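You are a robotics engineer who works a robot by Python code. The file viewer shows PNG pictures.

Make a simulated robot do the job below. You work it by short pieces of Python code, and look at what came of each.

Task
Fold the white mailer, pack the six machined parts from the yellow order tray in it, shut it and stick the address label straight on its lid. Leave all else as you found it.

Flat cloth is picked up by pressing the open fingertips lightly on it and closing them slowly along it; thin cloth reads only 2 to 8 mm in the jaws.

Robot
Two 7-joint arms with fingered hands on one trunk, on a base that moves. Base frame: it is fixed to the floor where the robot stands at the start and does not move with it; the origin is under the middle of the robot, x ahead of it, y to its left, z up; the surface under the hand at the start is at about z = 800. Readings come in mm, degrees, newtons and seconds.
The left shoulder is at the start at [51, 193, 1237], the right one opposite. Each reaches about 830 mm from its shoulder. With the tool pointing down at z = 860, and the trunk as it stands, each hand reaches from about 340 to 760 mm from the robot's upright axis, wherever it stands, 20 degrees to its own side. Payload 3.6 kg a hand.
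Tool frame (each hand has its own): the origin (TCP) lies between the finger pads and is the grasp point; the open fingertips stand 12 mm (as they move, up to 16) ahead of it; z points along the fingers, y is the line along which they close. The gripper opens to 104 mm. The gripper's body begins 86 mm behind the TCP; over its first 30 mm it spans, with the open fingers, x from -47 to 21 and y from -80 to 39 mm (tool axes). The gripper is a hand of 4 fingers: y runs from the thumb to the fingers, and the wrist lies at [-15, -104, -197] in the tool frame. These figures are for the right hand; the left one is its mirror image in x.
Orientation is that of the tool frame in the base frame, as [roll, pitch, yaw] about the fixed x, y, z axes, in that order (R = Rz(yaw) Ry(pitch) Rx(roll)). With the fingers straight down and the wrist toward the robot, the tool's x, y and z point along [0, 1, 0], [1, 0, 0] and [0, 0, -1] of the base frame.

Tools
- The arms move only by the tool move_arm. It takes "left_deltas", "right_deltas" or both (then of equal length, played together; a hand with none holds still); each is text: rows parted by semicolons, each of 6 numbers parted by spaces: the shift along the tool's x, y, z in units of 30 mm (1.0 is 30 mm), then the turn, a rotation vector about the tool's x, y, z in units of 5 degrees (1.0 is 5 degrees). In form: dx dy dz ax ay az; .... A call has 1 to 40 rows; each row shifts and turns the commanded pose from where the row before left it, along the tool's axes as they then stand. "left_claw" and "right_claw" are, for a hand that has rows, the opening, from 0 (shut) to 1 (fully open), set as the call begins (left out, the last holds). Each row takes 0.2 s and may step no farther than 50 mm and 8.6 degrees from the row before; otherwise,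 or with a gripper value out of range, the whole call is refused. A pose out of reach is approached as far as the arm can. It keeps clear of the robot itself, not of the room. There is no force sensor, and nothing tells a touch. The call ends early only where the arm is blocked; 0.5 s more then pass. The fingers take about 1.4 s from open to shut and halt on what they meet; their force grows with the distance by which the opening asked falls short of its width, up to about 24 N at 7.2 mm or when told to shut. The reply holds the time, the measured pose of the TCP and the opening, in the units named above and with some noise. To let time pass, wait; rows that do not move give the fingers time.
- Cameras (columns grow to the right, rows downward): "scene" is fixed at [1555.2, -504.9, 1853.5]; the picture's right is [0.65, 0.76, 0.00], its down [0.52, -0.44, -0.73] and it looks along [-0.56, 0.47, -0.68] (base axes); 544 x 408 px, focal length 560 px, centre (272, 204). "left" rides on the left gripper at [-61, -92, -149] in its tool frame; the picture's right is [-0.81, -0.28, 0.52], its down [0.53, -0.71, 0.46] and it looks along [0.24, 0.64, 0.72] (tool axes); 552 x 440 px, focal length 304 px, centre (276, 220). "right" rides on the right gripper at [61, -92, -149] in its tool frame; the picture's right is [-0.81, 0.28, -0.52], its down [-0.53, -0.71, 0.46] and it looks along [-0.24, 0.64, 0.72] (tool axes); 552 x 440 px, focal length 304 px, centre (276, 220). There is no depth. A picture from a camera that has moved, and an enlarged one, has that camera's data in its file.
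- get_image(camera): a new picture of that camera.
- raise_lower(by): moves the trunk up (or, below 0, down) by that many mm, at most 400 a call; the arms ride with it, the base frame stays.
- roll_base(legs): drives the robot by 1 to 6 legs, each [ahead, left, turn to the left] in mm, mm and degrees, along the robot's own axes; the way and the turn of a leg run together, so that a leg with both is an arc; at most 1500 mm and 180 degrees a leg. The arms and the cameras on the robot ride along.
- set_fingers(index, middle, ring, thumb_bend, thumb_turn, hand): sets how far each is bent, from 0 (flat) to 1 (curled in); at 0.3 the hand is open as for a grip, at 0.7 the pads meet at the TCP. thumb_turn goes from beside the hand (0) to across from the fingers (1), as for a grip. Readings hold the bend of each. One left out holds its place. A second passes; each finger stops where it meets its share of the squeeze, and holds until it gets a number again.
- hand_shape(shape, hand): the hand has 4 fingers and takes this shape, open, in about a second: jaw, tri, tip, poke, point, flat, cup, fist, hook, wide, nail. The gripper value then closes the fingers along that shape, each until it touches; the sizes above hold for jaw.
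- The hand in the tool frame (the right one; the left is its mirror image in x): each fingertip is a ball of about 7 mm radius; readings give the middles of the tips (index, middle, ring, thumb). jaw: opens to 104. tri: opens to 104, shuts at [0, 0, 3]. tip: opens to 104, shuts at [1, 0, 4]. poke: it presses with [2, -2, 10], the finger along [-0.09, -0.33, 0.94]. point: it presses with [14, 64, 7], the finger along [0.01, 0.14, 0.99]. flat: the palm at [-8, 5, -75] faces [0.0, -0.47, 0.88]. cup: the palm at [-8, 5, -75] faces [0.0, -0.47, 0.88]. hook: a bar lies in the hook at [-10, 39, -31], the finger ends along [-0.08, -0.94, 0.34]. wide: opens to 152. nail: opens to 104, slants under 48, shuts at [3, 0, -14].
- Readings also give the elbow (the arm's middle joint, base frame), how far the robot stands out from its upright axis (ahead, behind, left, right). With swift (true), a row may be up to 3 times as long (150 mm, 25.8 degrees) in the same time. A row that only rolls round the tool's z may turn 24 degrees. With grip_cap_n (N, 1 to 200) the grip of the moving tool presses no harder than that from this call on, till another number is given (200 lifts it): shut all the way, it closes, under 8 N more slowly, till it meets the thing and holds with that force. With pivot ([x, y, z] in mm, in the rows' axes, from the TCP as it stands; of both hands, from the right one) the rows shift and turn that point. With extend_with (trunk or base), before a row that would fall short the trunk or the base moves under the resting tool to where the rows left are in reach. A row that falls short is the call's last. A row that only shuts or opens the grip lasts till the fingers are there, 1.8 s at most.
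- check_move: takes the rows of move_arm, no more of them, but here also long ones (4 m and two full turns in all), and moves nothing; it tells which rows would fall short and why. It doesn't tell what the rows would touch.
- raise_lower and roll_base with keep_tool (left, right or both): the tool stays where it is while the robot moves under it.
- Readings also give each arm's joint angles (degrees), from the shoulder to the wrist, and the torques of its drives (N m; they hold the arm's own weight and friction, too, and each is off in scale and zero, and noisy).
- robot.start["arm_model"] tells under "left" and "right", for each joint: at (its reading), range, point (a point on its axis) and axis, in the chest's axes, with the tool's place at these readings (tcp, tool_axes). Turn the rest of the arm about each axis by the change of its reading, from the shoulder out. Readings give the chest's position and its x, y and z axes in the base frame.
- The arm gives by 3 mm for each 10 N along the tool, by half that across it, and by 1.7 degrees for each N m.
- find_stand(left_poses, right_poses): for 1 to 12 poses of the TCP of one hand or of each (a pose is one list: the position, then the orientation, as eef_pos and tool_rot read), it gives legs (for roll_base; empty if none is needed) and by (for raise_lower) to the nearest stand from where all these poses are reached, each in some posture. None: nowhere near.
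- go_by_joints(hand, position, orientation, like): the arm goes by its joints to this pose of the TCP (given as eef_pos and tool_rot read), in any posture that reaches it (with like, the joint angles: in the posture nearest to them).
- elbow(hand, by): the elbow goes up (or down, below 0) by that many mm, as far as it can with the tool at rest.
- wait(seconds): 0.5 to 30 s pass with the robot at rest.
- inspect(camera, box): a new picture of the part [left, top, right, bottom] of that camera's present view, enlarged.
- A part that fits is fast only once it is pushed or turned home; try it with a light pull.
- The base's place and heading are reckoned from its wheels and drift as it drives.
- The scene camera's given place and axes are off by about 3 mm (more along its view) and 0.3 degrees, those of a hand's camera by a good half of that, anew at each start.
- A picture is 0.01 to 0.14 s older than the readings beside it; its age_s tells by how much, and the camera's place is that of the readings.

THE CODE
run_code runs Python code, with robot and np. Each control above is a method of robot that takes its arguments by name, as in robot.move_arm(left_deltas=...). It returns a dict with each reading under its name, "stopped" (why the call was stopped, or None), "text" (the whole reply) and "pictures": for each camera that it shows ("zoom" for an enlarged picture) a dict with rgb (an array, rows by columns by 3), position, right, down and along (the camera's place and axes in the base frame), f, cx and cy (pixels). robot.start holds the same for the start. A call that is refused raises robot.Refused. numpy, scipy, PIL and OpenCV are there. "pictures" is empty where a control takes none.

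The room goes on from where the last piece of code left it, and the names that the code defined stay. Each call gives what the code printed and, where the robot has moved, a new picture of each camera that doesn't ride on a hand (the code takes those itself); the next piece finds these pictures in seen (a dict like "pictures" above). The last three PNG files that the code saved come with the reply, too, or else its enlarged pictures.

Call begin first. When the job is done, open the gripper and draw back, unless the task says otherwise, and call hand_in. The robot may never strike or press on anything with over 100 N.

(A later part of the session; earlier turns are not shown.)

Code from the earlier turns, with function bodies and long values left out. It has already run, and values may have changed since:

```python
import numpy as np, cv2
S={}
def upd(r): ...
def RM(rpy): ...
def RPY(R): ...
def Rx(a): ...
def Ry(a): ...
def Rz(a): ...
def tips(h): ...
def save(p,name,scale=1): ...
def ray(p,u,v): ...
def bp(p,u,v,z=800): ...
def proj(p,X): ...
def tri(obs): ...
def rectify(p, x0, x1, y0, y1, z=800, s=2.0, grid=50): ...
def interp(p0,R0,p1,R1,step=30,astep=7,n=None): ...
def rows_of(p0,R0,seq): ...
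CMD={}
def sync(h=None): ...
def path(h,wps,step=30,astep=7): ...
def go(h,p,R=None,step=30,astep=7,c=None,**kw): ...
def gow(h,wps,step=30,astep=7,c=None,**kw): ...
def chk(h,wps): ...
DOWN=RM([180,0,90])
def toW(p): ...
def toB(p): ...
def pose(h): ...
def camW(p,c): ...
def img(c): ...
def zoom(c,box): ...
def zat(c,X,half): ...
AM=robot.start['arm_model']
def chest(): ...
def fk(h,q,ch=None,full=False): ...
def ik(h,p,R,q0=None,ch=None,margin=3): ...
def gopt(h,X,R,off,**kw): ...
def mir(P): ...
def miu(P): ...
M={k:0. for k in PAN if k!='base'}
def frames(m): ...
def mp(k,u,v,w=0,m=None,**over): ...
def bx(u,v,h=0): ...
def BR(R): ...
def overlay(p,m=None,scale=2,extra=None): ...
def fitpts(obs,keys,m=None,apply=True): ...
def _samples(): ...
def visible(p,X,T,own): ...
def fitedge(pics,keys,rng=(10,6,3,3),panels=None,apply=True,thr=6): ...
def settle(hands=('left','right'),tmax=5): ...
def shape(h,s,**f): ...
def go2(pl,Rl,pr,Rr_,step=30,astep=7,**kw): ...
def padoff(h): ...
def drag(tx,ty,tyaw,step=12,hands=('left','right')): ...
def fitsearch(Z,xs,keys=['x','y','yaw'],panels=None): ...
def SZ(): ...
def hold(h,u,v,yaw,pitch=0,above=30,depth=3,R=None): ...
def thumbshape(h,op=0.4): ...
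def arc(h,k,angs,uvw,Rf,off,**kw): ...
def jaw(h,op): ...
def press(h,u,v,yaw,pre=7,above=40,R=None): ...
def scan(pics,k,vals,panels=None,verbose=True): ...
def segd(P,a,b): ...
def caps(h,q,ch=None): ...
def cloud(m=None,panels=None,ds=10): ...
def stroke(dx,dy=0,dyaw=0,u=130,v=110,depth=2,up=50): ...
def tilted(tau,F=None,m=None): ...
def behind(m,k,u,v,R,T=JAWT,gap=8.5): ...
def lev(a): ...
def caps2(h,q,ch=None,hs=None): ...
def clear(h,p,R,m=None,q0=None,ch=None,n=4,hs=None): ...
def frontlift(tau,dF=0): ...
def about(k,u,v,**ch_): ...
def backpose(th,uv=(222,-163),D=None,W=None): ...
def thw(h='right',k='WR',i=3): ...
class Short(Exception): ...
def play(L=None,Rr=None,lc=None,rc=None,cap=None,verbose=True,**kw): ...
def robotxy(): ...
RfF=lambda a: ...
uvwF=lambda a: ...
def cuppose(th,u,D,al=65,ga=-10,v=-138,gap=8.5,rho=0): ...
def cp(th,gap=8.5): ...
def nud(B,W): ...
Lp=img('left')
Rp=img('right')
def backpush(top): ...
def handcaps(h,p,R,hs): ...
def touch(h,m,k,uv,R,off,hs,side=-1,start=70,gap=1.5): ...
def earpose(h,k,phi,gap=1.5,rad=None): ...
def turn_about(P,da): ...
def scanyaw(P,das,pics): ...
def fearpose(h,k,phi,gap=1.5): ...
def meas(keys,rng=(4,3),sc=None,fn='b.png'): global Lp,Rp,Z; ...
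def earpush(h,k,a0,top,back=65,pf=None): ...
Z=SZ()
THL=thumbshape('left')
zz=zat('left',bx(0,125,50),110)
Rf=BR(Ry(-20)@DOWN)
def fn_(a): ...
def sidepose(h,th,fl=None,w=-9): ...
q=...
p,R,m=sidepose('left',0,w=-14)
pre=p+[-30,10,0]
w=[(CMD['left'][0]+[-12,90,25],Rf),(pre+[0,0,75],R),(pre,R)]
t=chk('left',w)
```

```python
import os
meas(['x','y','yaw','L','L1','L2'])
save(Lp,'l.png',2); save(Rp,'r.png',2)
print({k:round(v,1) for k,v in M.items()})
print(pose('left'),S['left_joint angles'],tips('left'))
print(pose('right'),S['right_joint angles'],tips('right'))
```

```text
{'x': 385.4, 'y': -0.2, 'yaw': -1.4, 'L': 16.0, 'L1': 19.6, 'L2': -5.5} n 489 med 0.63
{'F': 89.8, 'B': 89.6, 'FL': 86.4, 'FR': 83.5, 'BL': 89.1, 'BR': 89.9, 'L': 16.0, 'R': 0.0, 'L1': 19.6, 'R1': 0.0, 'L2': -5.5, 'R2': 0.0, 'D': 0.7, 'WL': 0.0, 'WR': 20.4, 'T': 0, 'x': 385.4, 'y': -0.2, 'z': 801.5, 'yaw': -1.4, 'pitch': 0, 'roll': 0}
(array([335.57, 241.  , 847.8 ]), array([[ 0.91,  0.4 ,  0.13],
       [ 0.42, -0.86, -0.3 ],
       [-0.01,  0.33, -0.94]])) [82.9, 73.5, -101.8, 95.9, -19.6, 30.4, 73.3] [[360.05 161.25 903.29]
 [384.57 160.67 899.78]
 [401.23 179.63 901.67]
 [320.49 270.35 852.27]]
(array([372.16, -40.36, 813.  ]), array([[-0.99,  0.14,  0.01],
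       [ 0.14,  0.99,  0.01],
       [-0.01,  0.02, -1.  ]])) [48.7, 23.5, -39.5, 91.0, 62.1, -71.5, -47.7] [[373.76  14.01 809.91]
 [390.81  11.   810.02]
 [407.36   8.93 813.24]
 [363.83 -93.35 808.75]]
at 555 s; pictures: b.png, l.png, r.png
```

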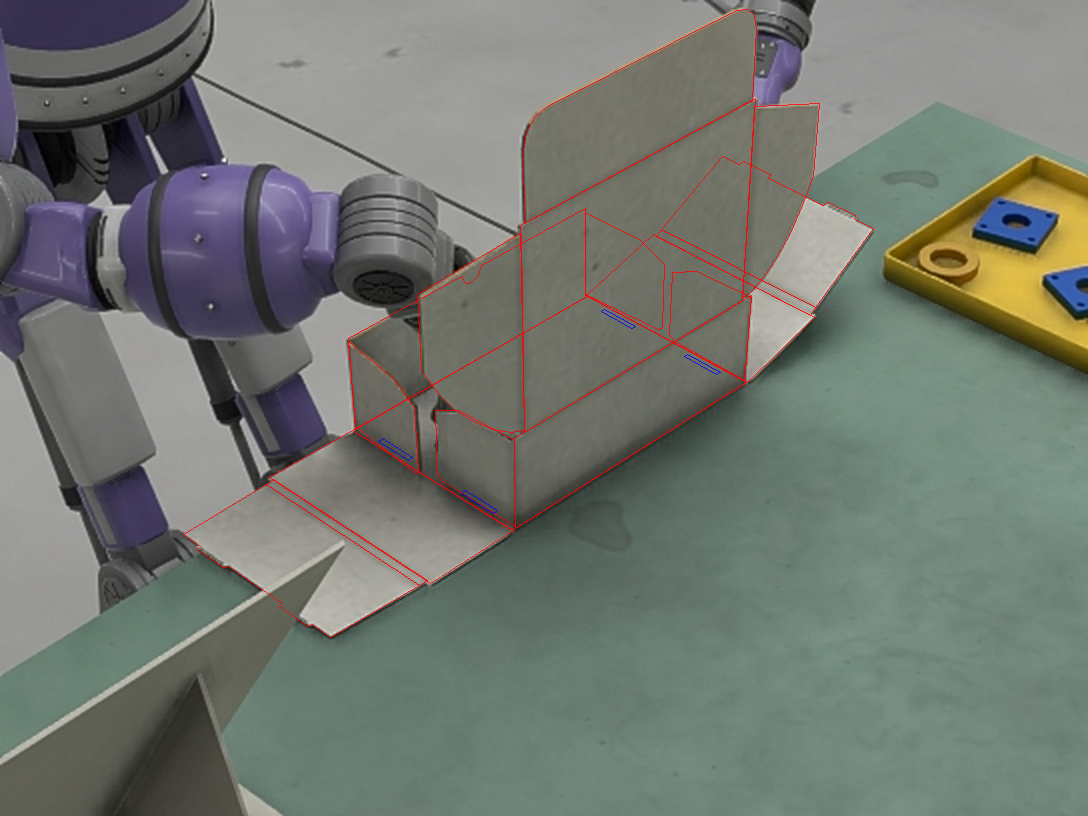

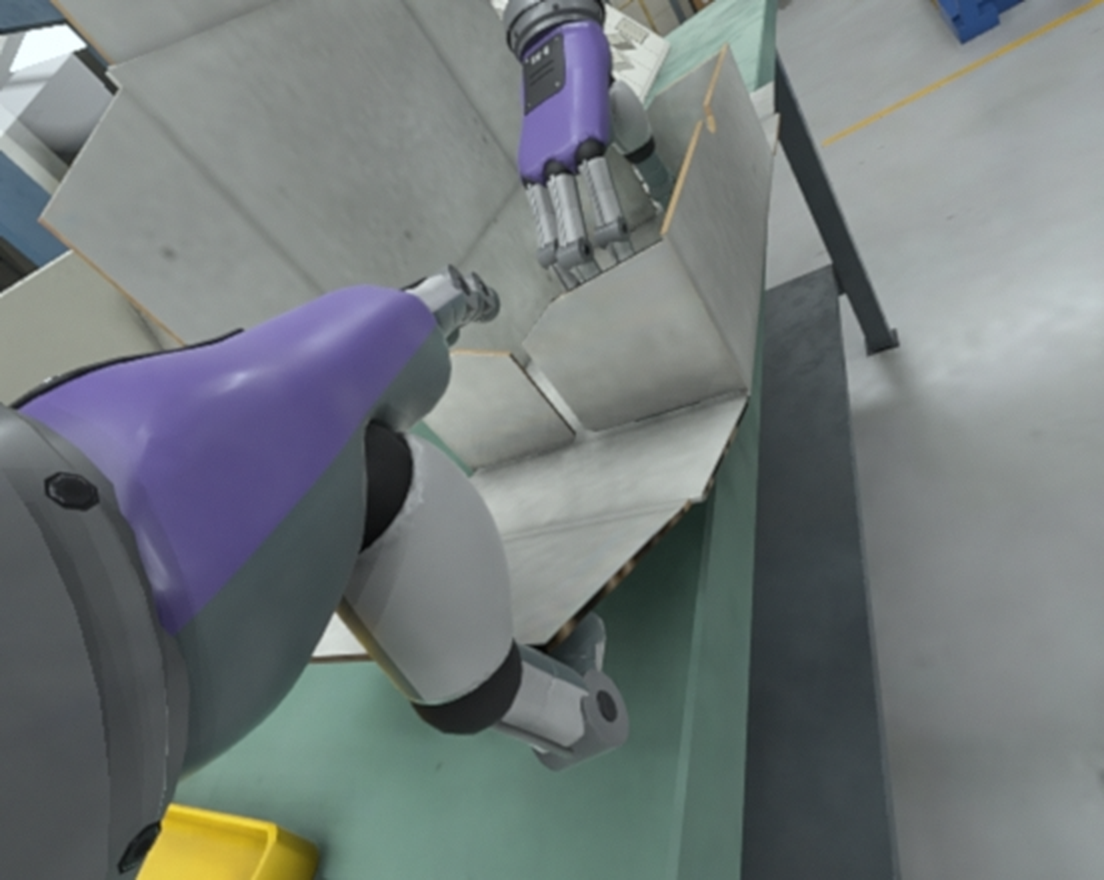

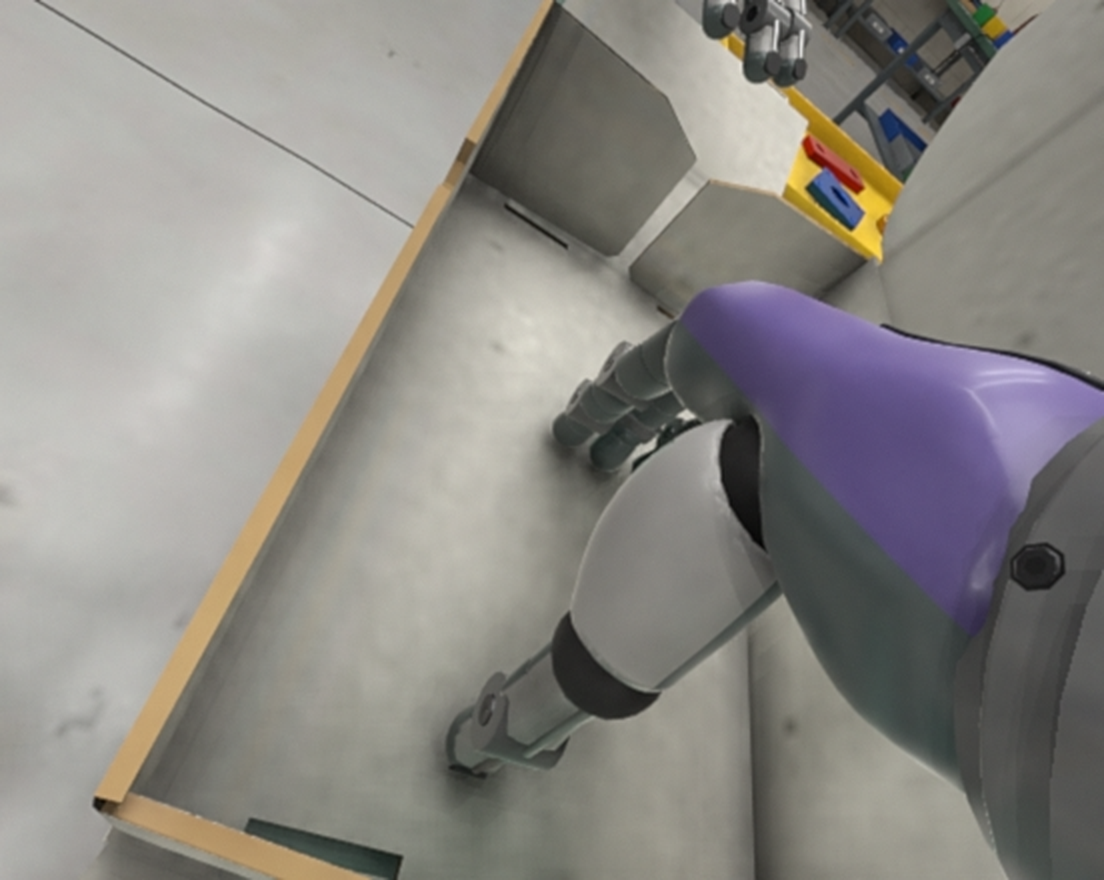

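```python
def sidepose(h,th,fl=None,w=-9,u=None,v=None,yaw=None,pit=None):
    s=1 if h=='left' else -1; k='L' if h=='left' else 'R'
    fl=min(11,th*0.3) if fl is None else fl
    m=dict(M); m.update({k:th,k+'1':fl,k+'2':fl})
    u=np.interp(th,[0,3,10,18,60],[-72.5,-72.5,-69,-69,-58]) if u is None else u
    v=np.interp(th,[0,10,40,70],[276,278,279,277]) if v is None else v
    yaw=np.interp(th,[3,18,40],[35,65,80]) if yaw is None else yaw
    pit=np.interp(th,[0,40,90],[-20,-18,-10]) if pit is None else pit
    R=BR(Rz(-s*yaw)@Ry(pit)@DOWN); TH_=np.array(S[h+'_fingertips'][3])
    return mp(k+'2',u,s*v,w,m=m)-R@TH_,R,m
M.update(L=17,L1=6,L2=7)
wps=[sidepose('left',t)[:2] for t in (22,28,35,42,50,58,66)]
q=None
for t in (22,35,50,66):
    p,R,m=sidepose('left',t); r_=clear('left',p,R,m,q,hs='thumb'); q=r_[0]; print(t,p,r_)
print(chk('left',wps)[:200])
gow('left',wps,step=12)
M.update(L=66,L1=10,L2=10)
meas(['x','y','yaw','L','L2'],rng=(8,5,3)); save(Lp,'l.png',2); save(Rp,'r.png',2); print(S['left_joint angles'])
```

```text
22 [336.81 236.3  859.81] (array([  86.,   73., -103.,   96.,  -23.,   34.,   76.]), 0.0, [(2, 'th2', 'L2'), (9, 'th1', 'L2'), (15, 'th0', 'L2'), (39, 'idx0', 'FL')])
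35 [334.8  210.81 895.9 ] (array([  94.,   72., -105.,   99.,  -32.,   40.,   84.]), 0.0, [(2, 'th2', 'L2'), (17, 'th1', 'L2'), (21, 'th0', 'L2'), (38, 'palmB', 'L2')])
50 [336.05 179.65 921.12] (array([ 101.,   70., -107.,  104.,  -39.,   40.,   94.]), 0.0, [(2, 'th2', 'L2'), (22, 'th1', 'L2'), (25, 'th0', 'L2'), (37, 'palmB', 'L2')])
66 [337.71 142.   936.77] (array([ 107.,   66., -111.,  109.,  -47.,   35.,  108.]), 0.0, [(2, 'th2', 'L2'), (24, 'th1', 'L2'), (29, 'th0', 'L2'), (35, 'palmB', 'L2')])
every row is in reach
left fingertips at the last pose, as now bent (base frame): [[396.0, 480.0, 984.0], [420.0, 475.0, 980.0], [439.0, 490.0, 983.0], [374.0, 598.0, 944.0]]
left pos [335.9 140.6 936.6] err [-1.8 -1.4 -0.2] aerr [ 0.3  0.3 -0. ] w 111.7
{'x': 384.9, 'y': 0.2, 'yaw': -1.2, 'L': 70.5, 'L2': 4.7} n 414 med 0.72
[105.7, 65.3, -109.3, 108.7, -48.3, 35.4, 109.2]
at 558 s; pictures: scene, b.png, l.png, r.png
```

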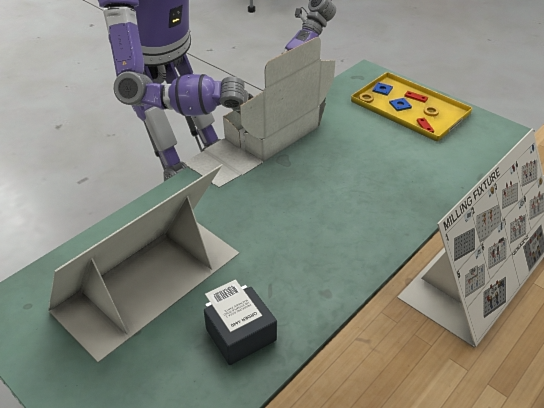

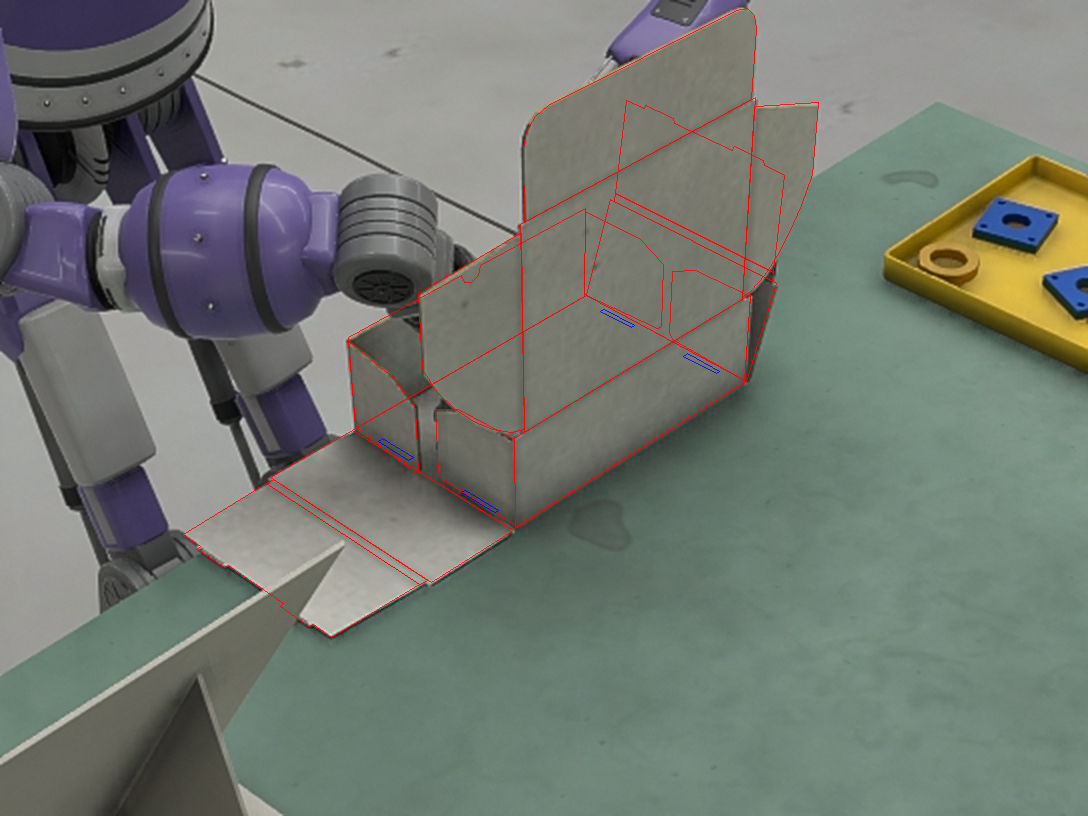

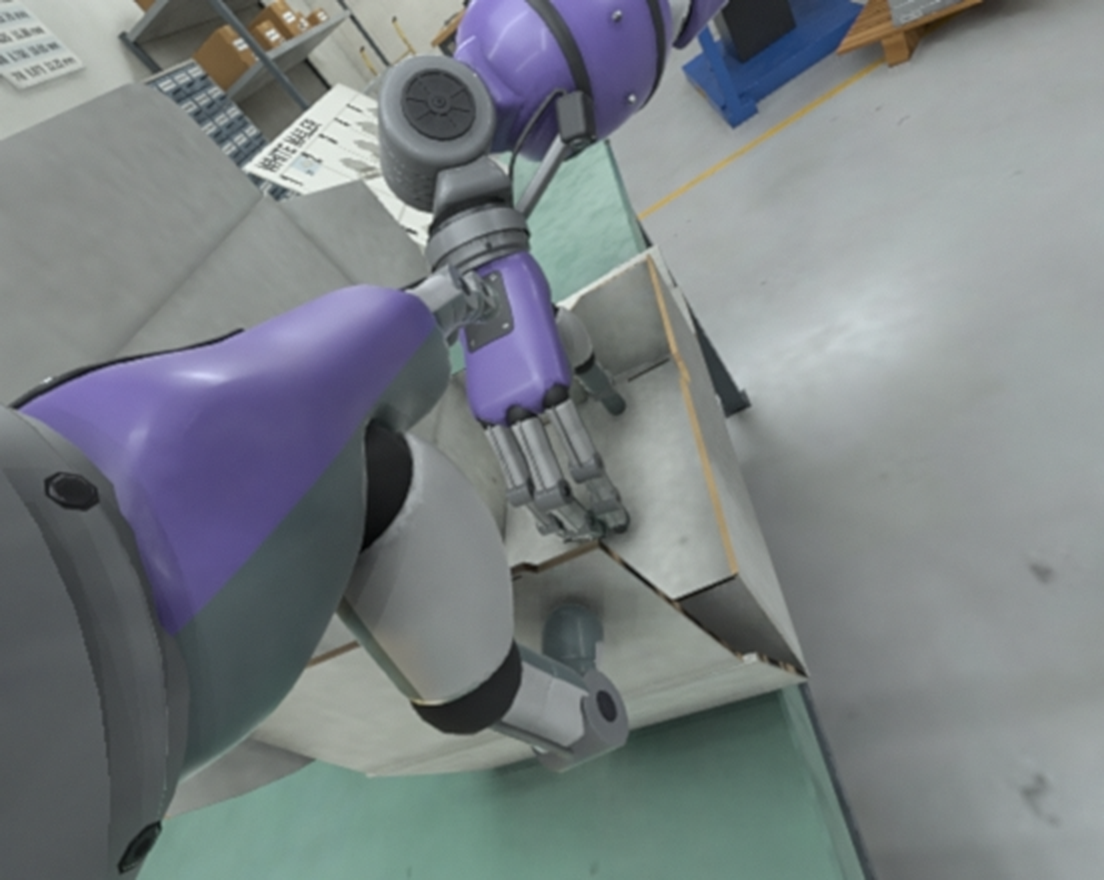

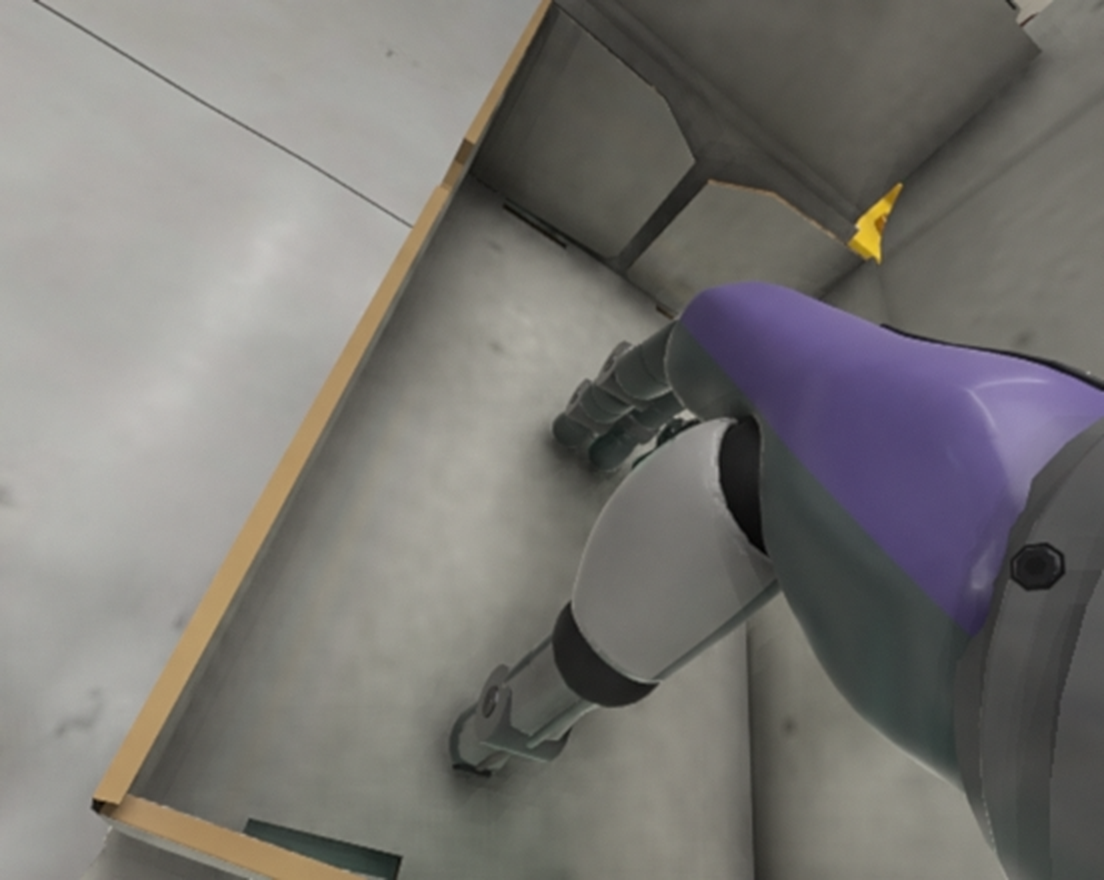

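```python
print(np.array(AM['left']['range']).tolist())
def hh(pl,Rl,hl,pr,Rr_,hr,ql=None,qr=None):
    ql,_=ik('left',pl,Rl,ql); qr,_=ik('right',pr,Rr_,qr)
    A=caps2('left',ql,None,hl); B=caps2('right',qr,None,hr); out=[]
    for a,(a0,a1,ra) in A.items():
        P=a0+(a1-a0)*np.linspace(0,1,9)[:,None]
        for b,(b0,b1,rb) in B.items(): out.append((round(float(segd(P,b0,b1).min()-ra-rb)),a,b))
    return sorted(out)[:2]
seq=[(74,7),(81,7),(87,7),(90,9),(90,15),(90,22)]
wps=[sidepose('left',t,fl,u=-56,pit=-16)[:2] for t,fl in seq]
for (t,fl),(p,R) in zip(seq,wps): print(t,fl,p,hh(p,R,'thumb',*pose('right'),'jaw'))
print(chk('left',wps)[:30])
gow('left',wps,step=10)
M.update(L=89,L1=22,L2=22)
meas(['x','y','yaw','L','L2'],rng=(5,3)); overlay(Lp).save('l.png'); overlay(Rp).save('r.png'); print(S['left_joint angles'])
```

```text
[[-66.0, 170.0], [-23.0, 147.0], [-147.0, 147.0], [2.0, 144.0], [-164.0, 164.0], [-115.0, 115.0], [-172.0, 172.0]]
74 7 [338.71 130.84 941.69] [(92, 'mid0', 'palmA'), (101, 'mid0', 'palmB')]
81 7 [338.32 112.74 944.81] [(84, 'mid0', 'palmA'), (86, 'mid0', 'flange')]
87 7 [337.98  97.02 945.72] [(71, 'mid0', 'flange'), (76, 'mid0', 'palmA')]
90 9 [337.71  84.58 944.93] [(60, 'mid0', 'flange'), (67, 'mid0', 'wrist')]
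90 15 [337.42  71.26 941.22] [(47, 'mid0', 'flange'), (53, 'mid0', 'wrist')]
90 22 [337.11  57.06 933.61] [(31, 'mid0', 'flange'), (38, 'mid0', 'wrist')]
every row is in reach
left fin
left pos [336.   55.4 933. ] err [-1.2 -1.7 -0.6] aerr [-0.1  0.4 -0.3] w 112.5
{'x': 385.8, 'y': 0.1, 'yaw': -1.4, 'L': 89.1, 'L2': 29.4} n 387 med 0.71
[108.5, 53.9, -115.1, 111.3, -51.0, 22.4, 118.5]
at 561 s; pictures: scene, b.png, l.png, r.png
```

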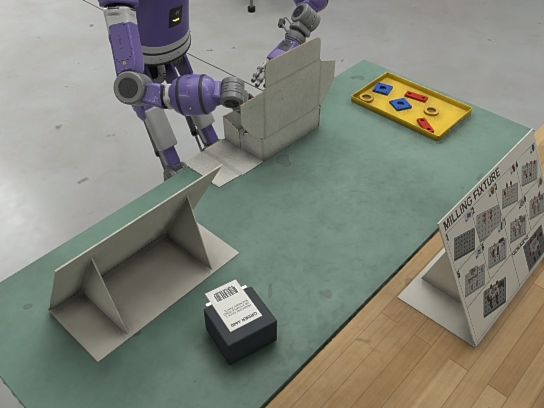

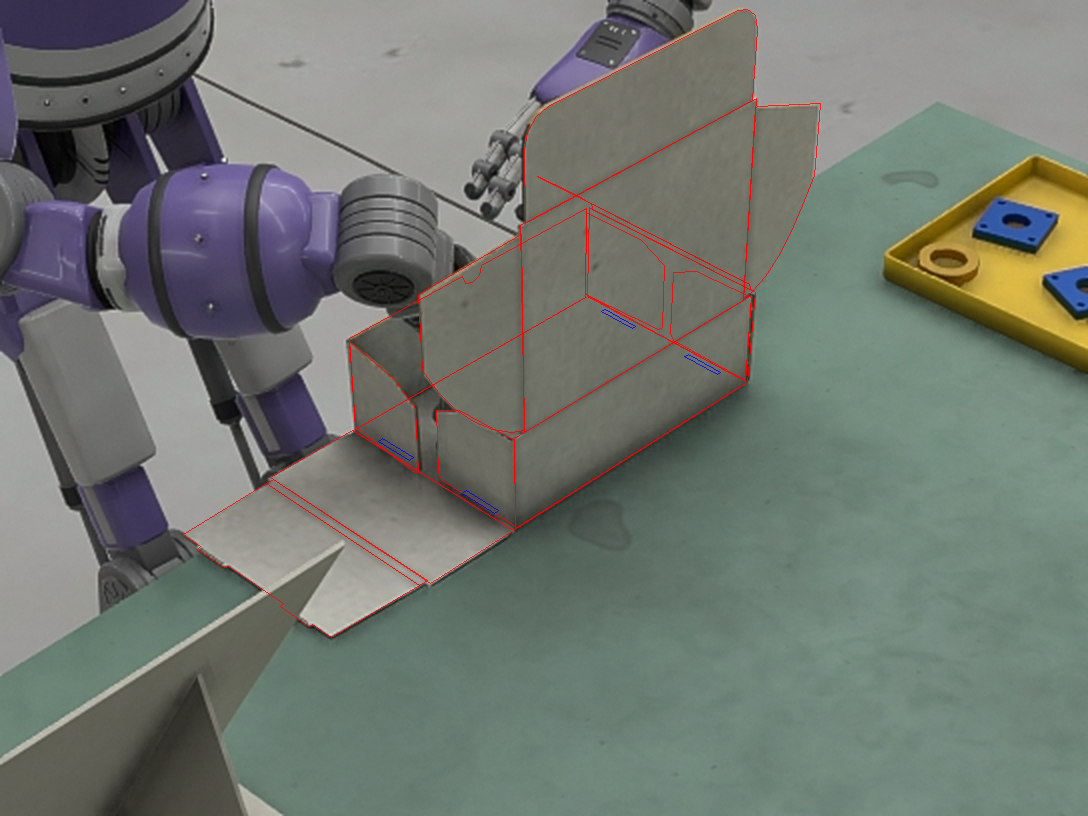

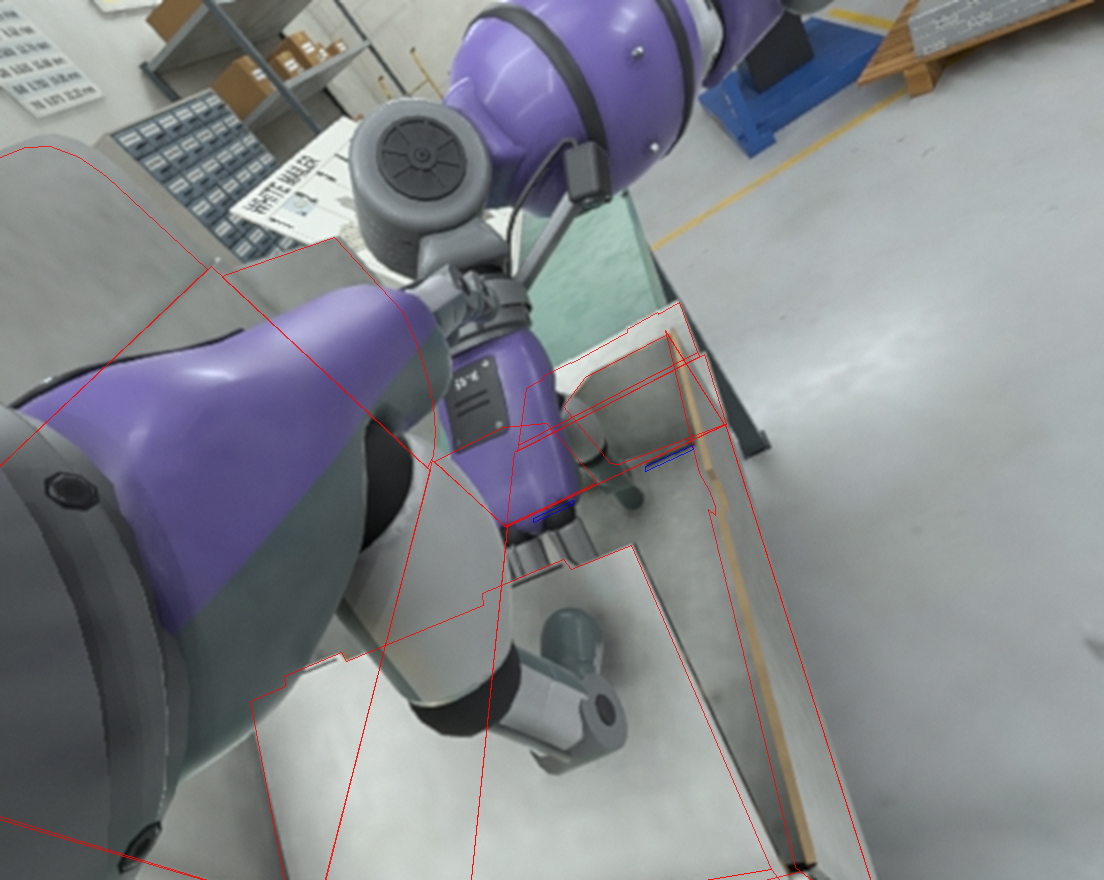

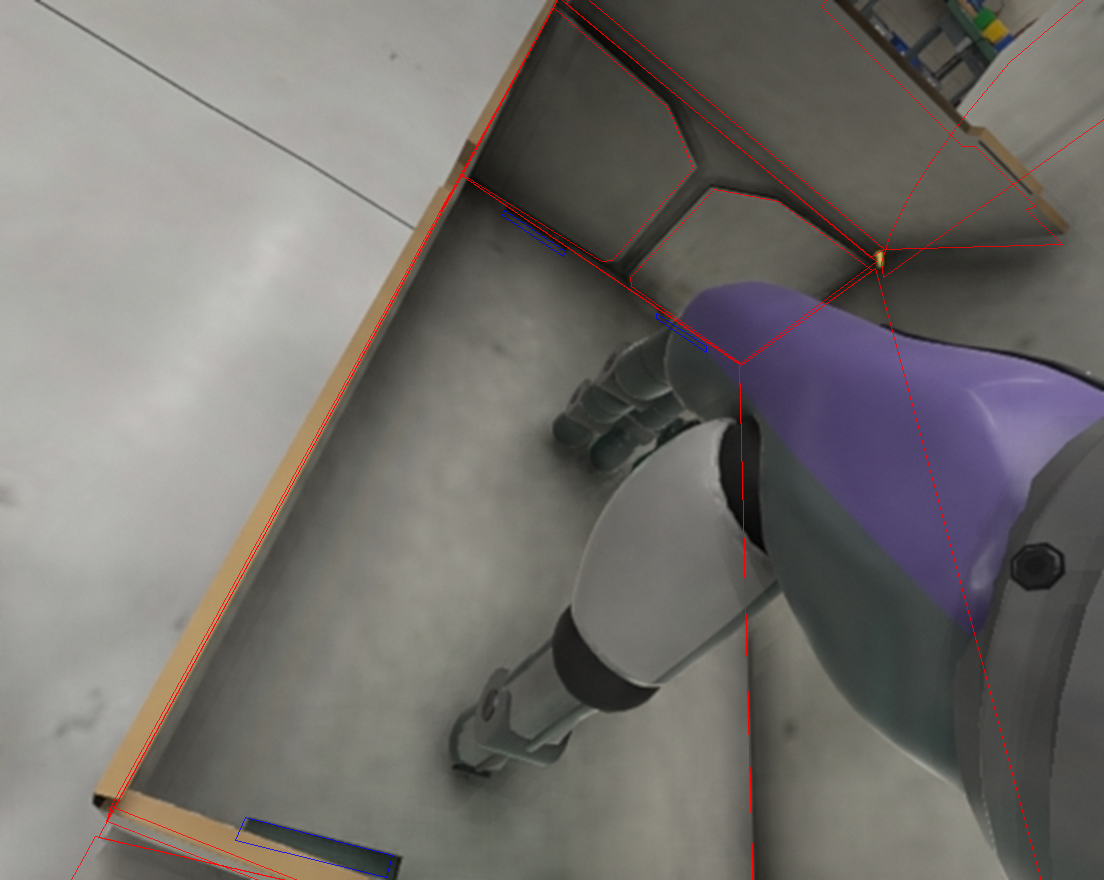

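```python
M.update(F=88.5)
wps=[sidepose('left',t,fl,u=-56,pit=-16)[:2] for t,fl in [(90,12),(84,6),(74,3),(64,2),(54,2),(44,2)]]
gow('left',wps,step=15)
p,R=CMD['left']
wps=[(p+[10,25,45],R),(bx(-5,285,175),BR(Rz(-86)@Ry(-20)@DOWN))]
print(chk('left',wps)[:30]); gow('left',wps,step=20)
jaw('left',0.78)
M.update(L=56,L1=2,L2=2)
meas(['x','y','yaw','L','L2','F','FL','BL'],rng=(10,5,3),sc=[('L',np.arange(40,75,2.),['L','L1','L2'])]); overlay(Lp).save('l.png'); overlay(Rp).save('r.png'); print(S['left_joint angles'])
```

```text
left pos [339.  205.7 896.9] err [-2.8 -3.  -1. ] aerr [-0.1  0.5  0.1] w 110.8
every row is in reach
left fin
left pos [386.6 281.  975.1] err [-1.1 -4.2  0.1] aerr [-0.1  0.2 -0.3] w 110.8
[[-5.9, 48.0, 4.4], [10.9, 47.9, 3.7], [26.6, 49.6, -0.2], [-0.2, -49.4, 2.8]]
scan L 62.0
{'x': 385.7, 'y': -0.1, 'yaw': -1.3, 'L': 59.0, 'L2': 11.0, 'F': 90.1, 'FL': 87.7, 'BL': 84.7} n 378 med 0.6
[100.7, 66.0, -97.6, 74.2, -29.2, 72.2, 80.7]
at 571 s; pictures: scene, b.png, l.png, r.png
```

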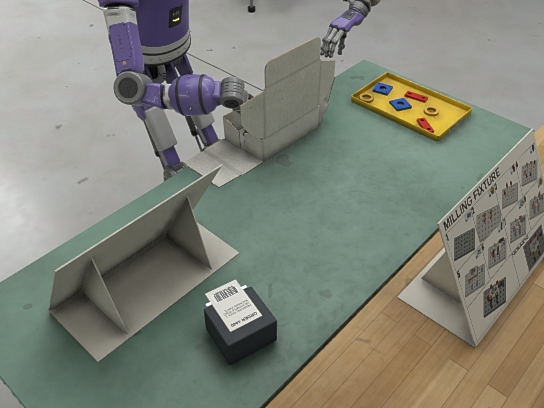

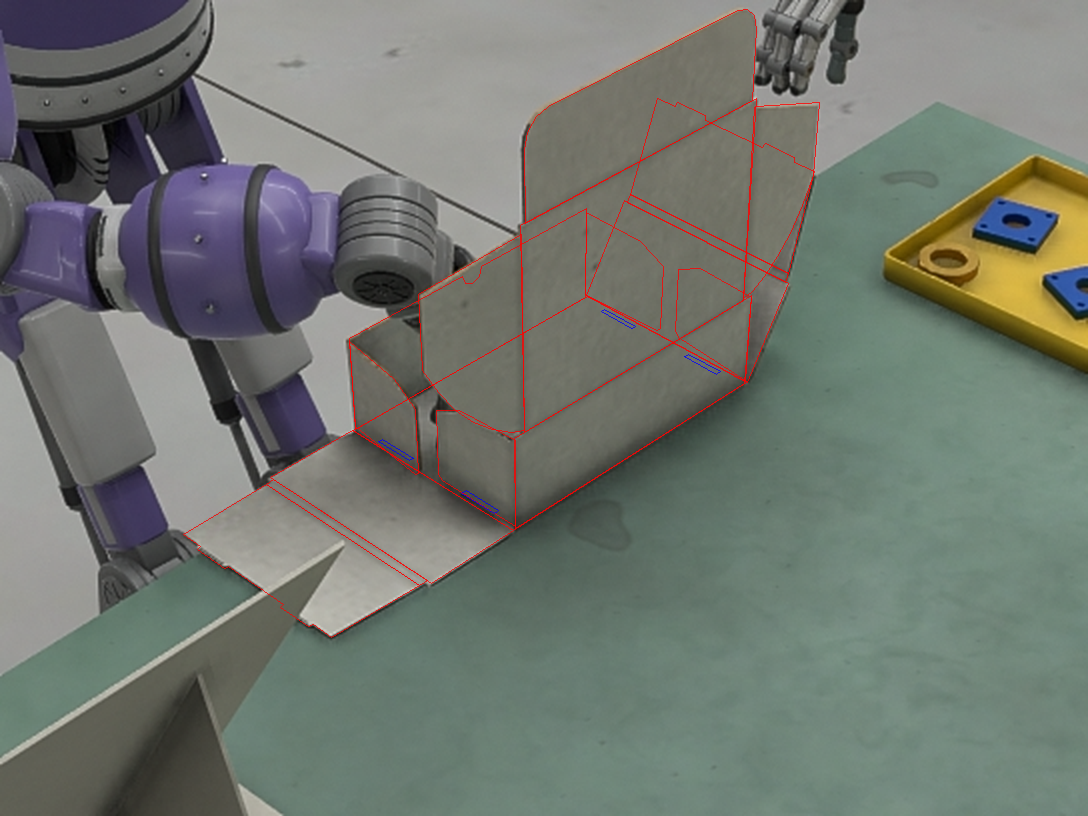

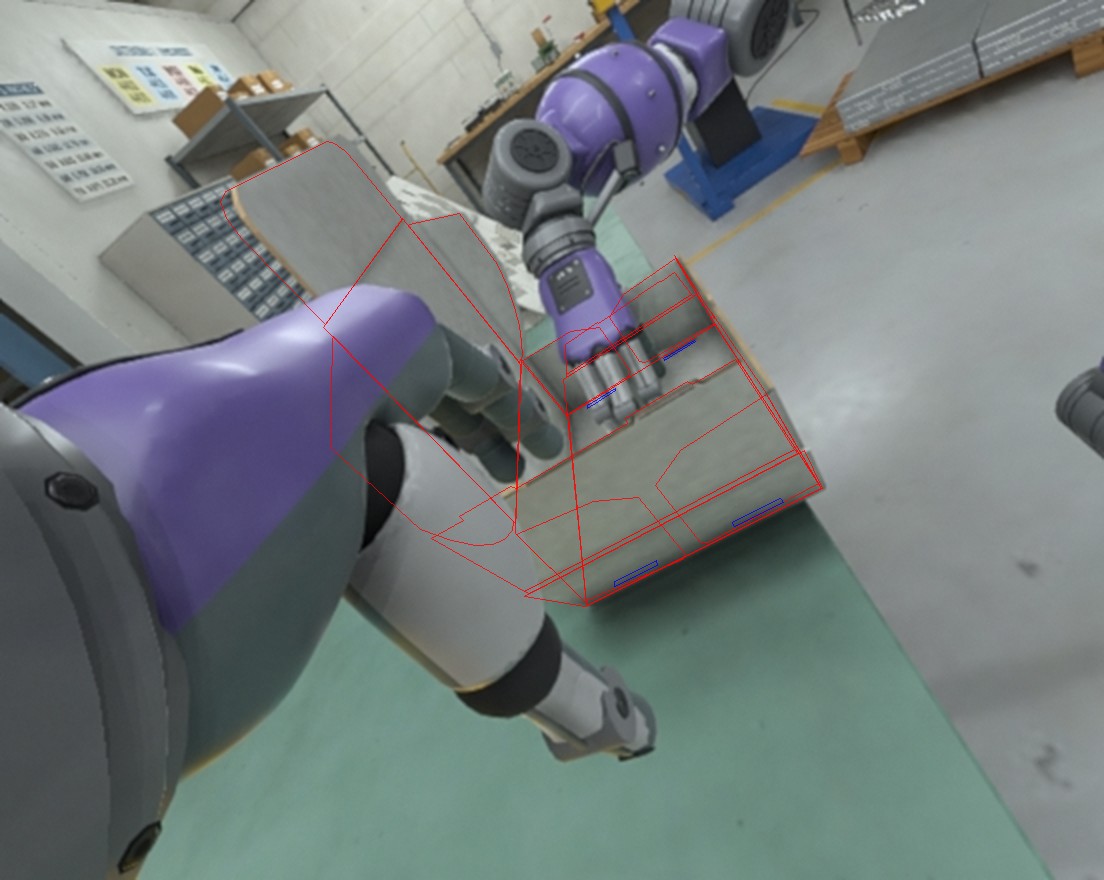

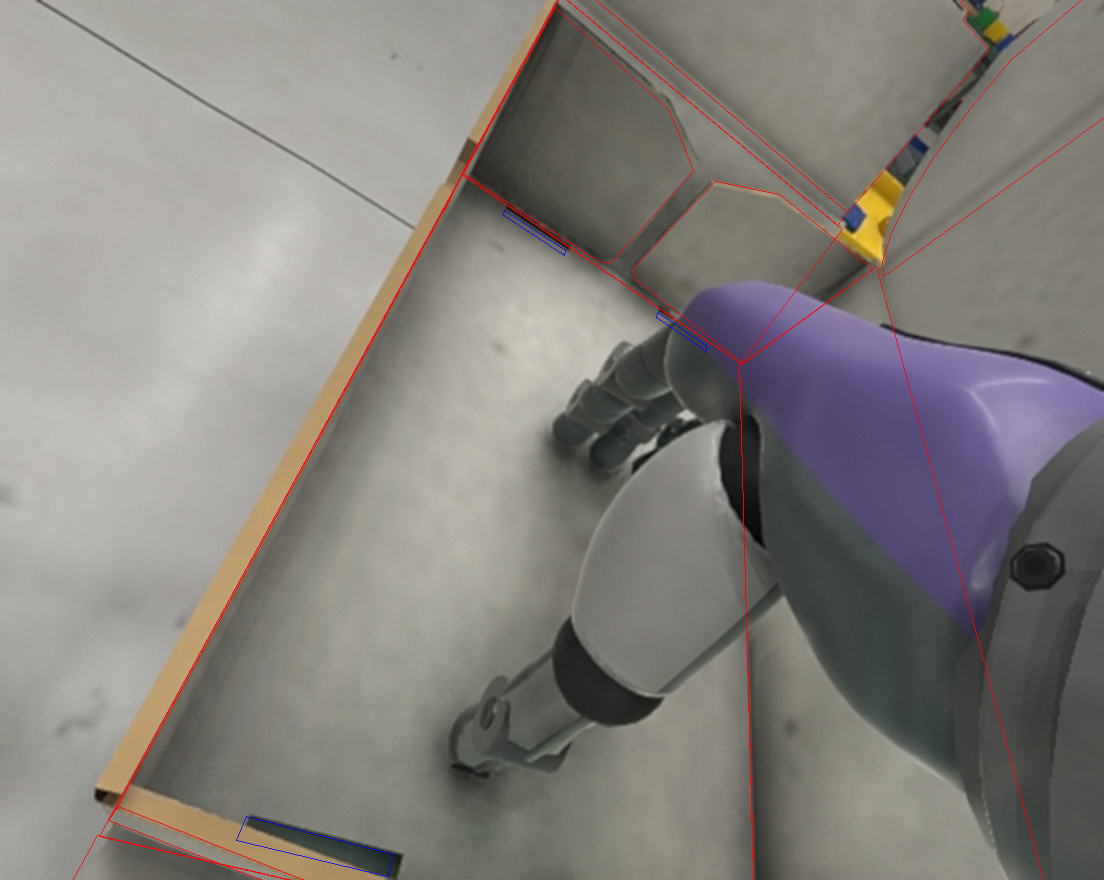

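```python
M.update(F=88.5,FL=86,BL=87)
go('left',CMD['left'][0],None,c=0.57,verbose=False); settle(['left']); print(S['left_fingertips'])
def rollpose(h,th,phi,pit,r=55,w=-9,u=0,tip=None):
    s=1 if h=='left' else -1; k='L' if h=='left' else 'R'
    m=dict(M); m.update({k:th,k+'1':phi/2,k+'2':phi/2})
    R=BR(Rz(-s*90)@Ry(pit)@DOWN); T_=np.array(S[h+'_fingertips'][1] if tip is None else tip)
    return mp(k+'2',u,s*(215+r),w,m=m)-R@T_,R,m
def tobox(X): return (np.asarray(X)-[M['x'],M['y'],800])@Rz(M['yaw'])
seq=[(59,13,-24,-25),(59,13,-24,-10),(70,13,-22,-9),(80,13,-20,-9),(89,16,-20,-9),(90,30,-20,-9),(90,45,-20,-9),(90,60,-20,-9),(90,75,-18,-9),(90,90,-15,-9)]
wps=[];q=None
for th,phi,pit,w in seq:
    p,R,m=rollpose('left',th,phi,pit,w=w); wps.append((p,R)); T_=p+np.array(S['left_fingertips'])@R.T
    q,e,c=clear('left',p,R,m,q,n=2); print(th,phi,tobox(T_[1]).round(0),tobox(T_[3]).round(0),q,e,c,hh(p,R,'jaw',*pose('right'),'jaw',q)[0])
print(chk('left',wps)[:30])
```

```text
[[-6.1, 36.7, 4.1], [11.1, 37.4, 4.2], [26.2, 37.1, -0.1], [-0.7, -37.9, 3.7]]
59 13 [ -0. 212. 122.] [-12. 281.  92.] [ 91.  60. -97.  69. -25.  71.  70.] 0.0 [(51, 'palmA', 'L2'), (51, 'palmB', 'L2')] (177, 'mid1', 'mid0')
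59 13 [ -0. 198. 127.] [-12. 267.  96.] [ 92.  60. -97.  73. -25.  68.  72.] 0.0 [(41, 'palmA', 'L2'), (41, 'palmB', 'L2')] (166, 'mid1', 'mid0')
70 13 [  0. 172. 138.] [-12. 242. 110.] [ 95.  61. -98.  80. -28.  63.  78.] 0.0 [(44, 'palmA', 'L2'), (44, 'palmB', 'L2')] (148, 'mid1', 'mid0')
80 13 [  0. 148. 144.] [-12. 219. 118.] [ 97.  60. -99.  85. -31.  58.  83.] 0.0 [(48, 'palmA', 'L2'), (48, 'palmB', 'L2')] (131, 'mid1', 'mid0')
89 16 [ -0. 122. 145.] [-12. 193. 120.] [  98.   58. -100.   87.  -33.   55.   86.] 0.0 [(49, 'palmB', 'WL'), (54, 'palmA', 'L2')] (114, 'mid1', 'mid0')
90 30 [ -0. 105. 141.] [-12. 176. 116.] [  98.   57. -100.   89.  -33.   52.   87.] 0.0 [(49, 'palmB', 'WL'), (62, 'palmA', 'L2')] (99, 'idx1', 'palmA')
90 45 [  0.  92. 134.] [-12. 163. 109.] [  97.   55. -101.   89.  -33.   50.   88.] 0.0 [(49, 'palmB', 'WL'), (58, 'flange', 'WL')] (83, 'idx1', 'palmA')
90 60 [ -0.  80. 124.] [-12. 151.  99.] [  96.   54. -101.   89.  -33.   48.   88.] 0.0 [(49, 'palmB', 'D'), (52, 'flange', 'WL')] (68, 'idx1', 'palmA')
90 75 [ -0.  72. 111.] [-12. 144.  88.] [  96.   52. -103.   89.  -35.   46.   89.] 0.0 [(49, 'flange', 'WL'), (49, 'palmB', 'D')] (54, 'idx1', 'palmA')
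90 90 [ 0. 67. 96.] [-12. 140.  77.] [  98.   50. -105.   89.  -38.   43.   92.] 0.0 [(47, 'flange', 'WL'), (48, 'wrist', 'WL')] (40, 'mid1', 'mid0')
every row is in reach
left fin
at 574 s; pictures: scene
```

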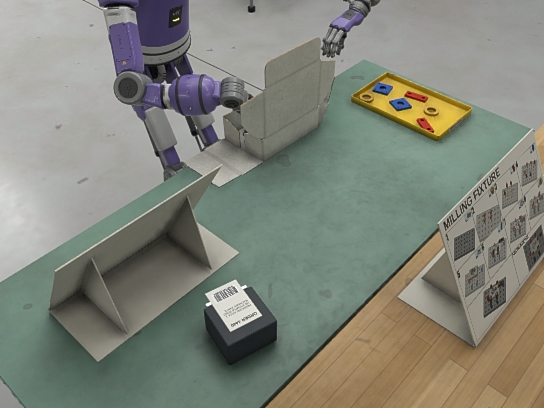

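```python
gow('left',wps[:1],step=20,verbose=False); gow('left',wps[1:],step=10)
M.update(L=89,L1=45,L2=45)
meas(['x','y','yaw','L','L2','F'],rng=(6,3)); overlay(Lp).save('l.png'); save(Rp,'r.png',2); print(S['left_joint angles'],tobox(tips('left')))
```

```text
left pos [375.1 102.1 891.3] err [-1.8 -2.2  0.5] aerr [ 0.   0.2 -0.2] w 59.3
{'x': 385.6, 'y': 0.3, 'yaw': -1.3, 'L': 90.3, 'L2': 42.8, 'F': 90.0} n 394 med 0.62
[99.5, 49.7, -107.8, 89.3, -36.3, 42.7, 91.0] [[-18.98  65.1   96.86]
 [ -1.78  64.34  96.88]
 [ 13.33  65.7  100.91]
 [-13.43 137.24  77.92]]
at 580 s; pictures: scene, b.png, l.png, r.png
```

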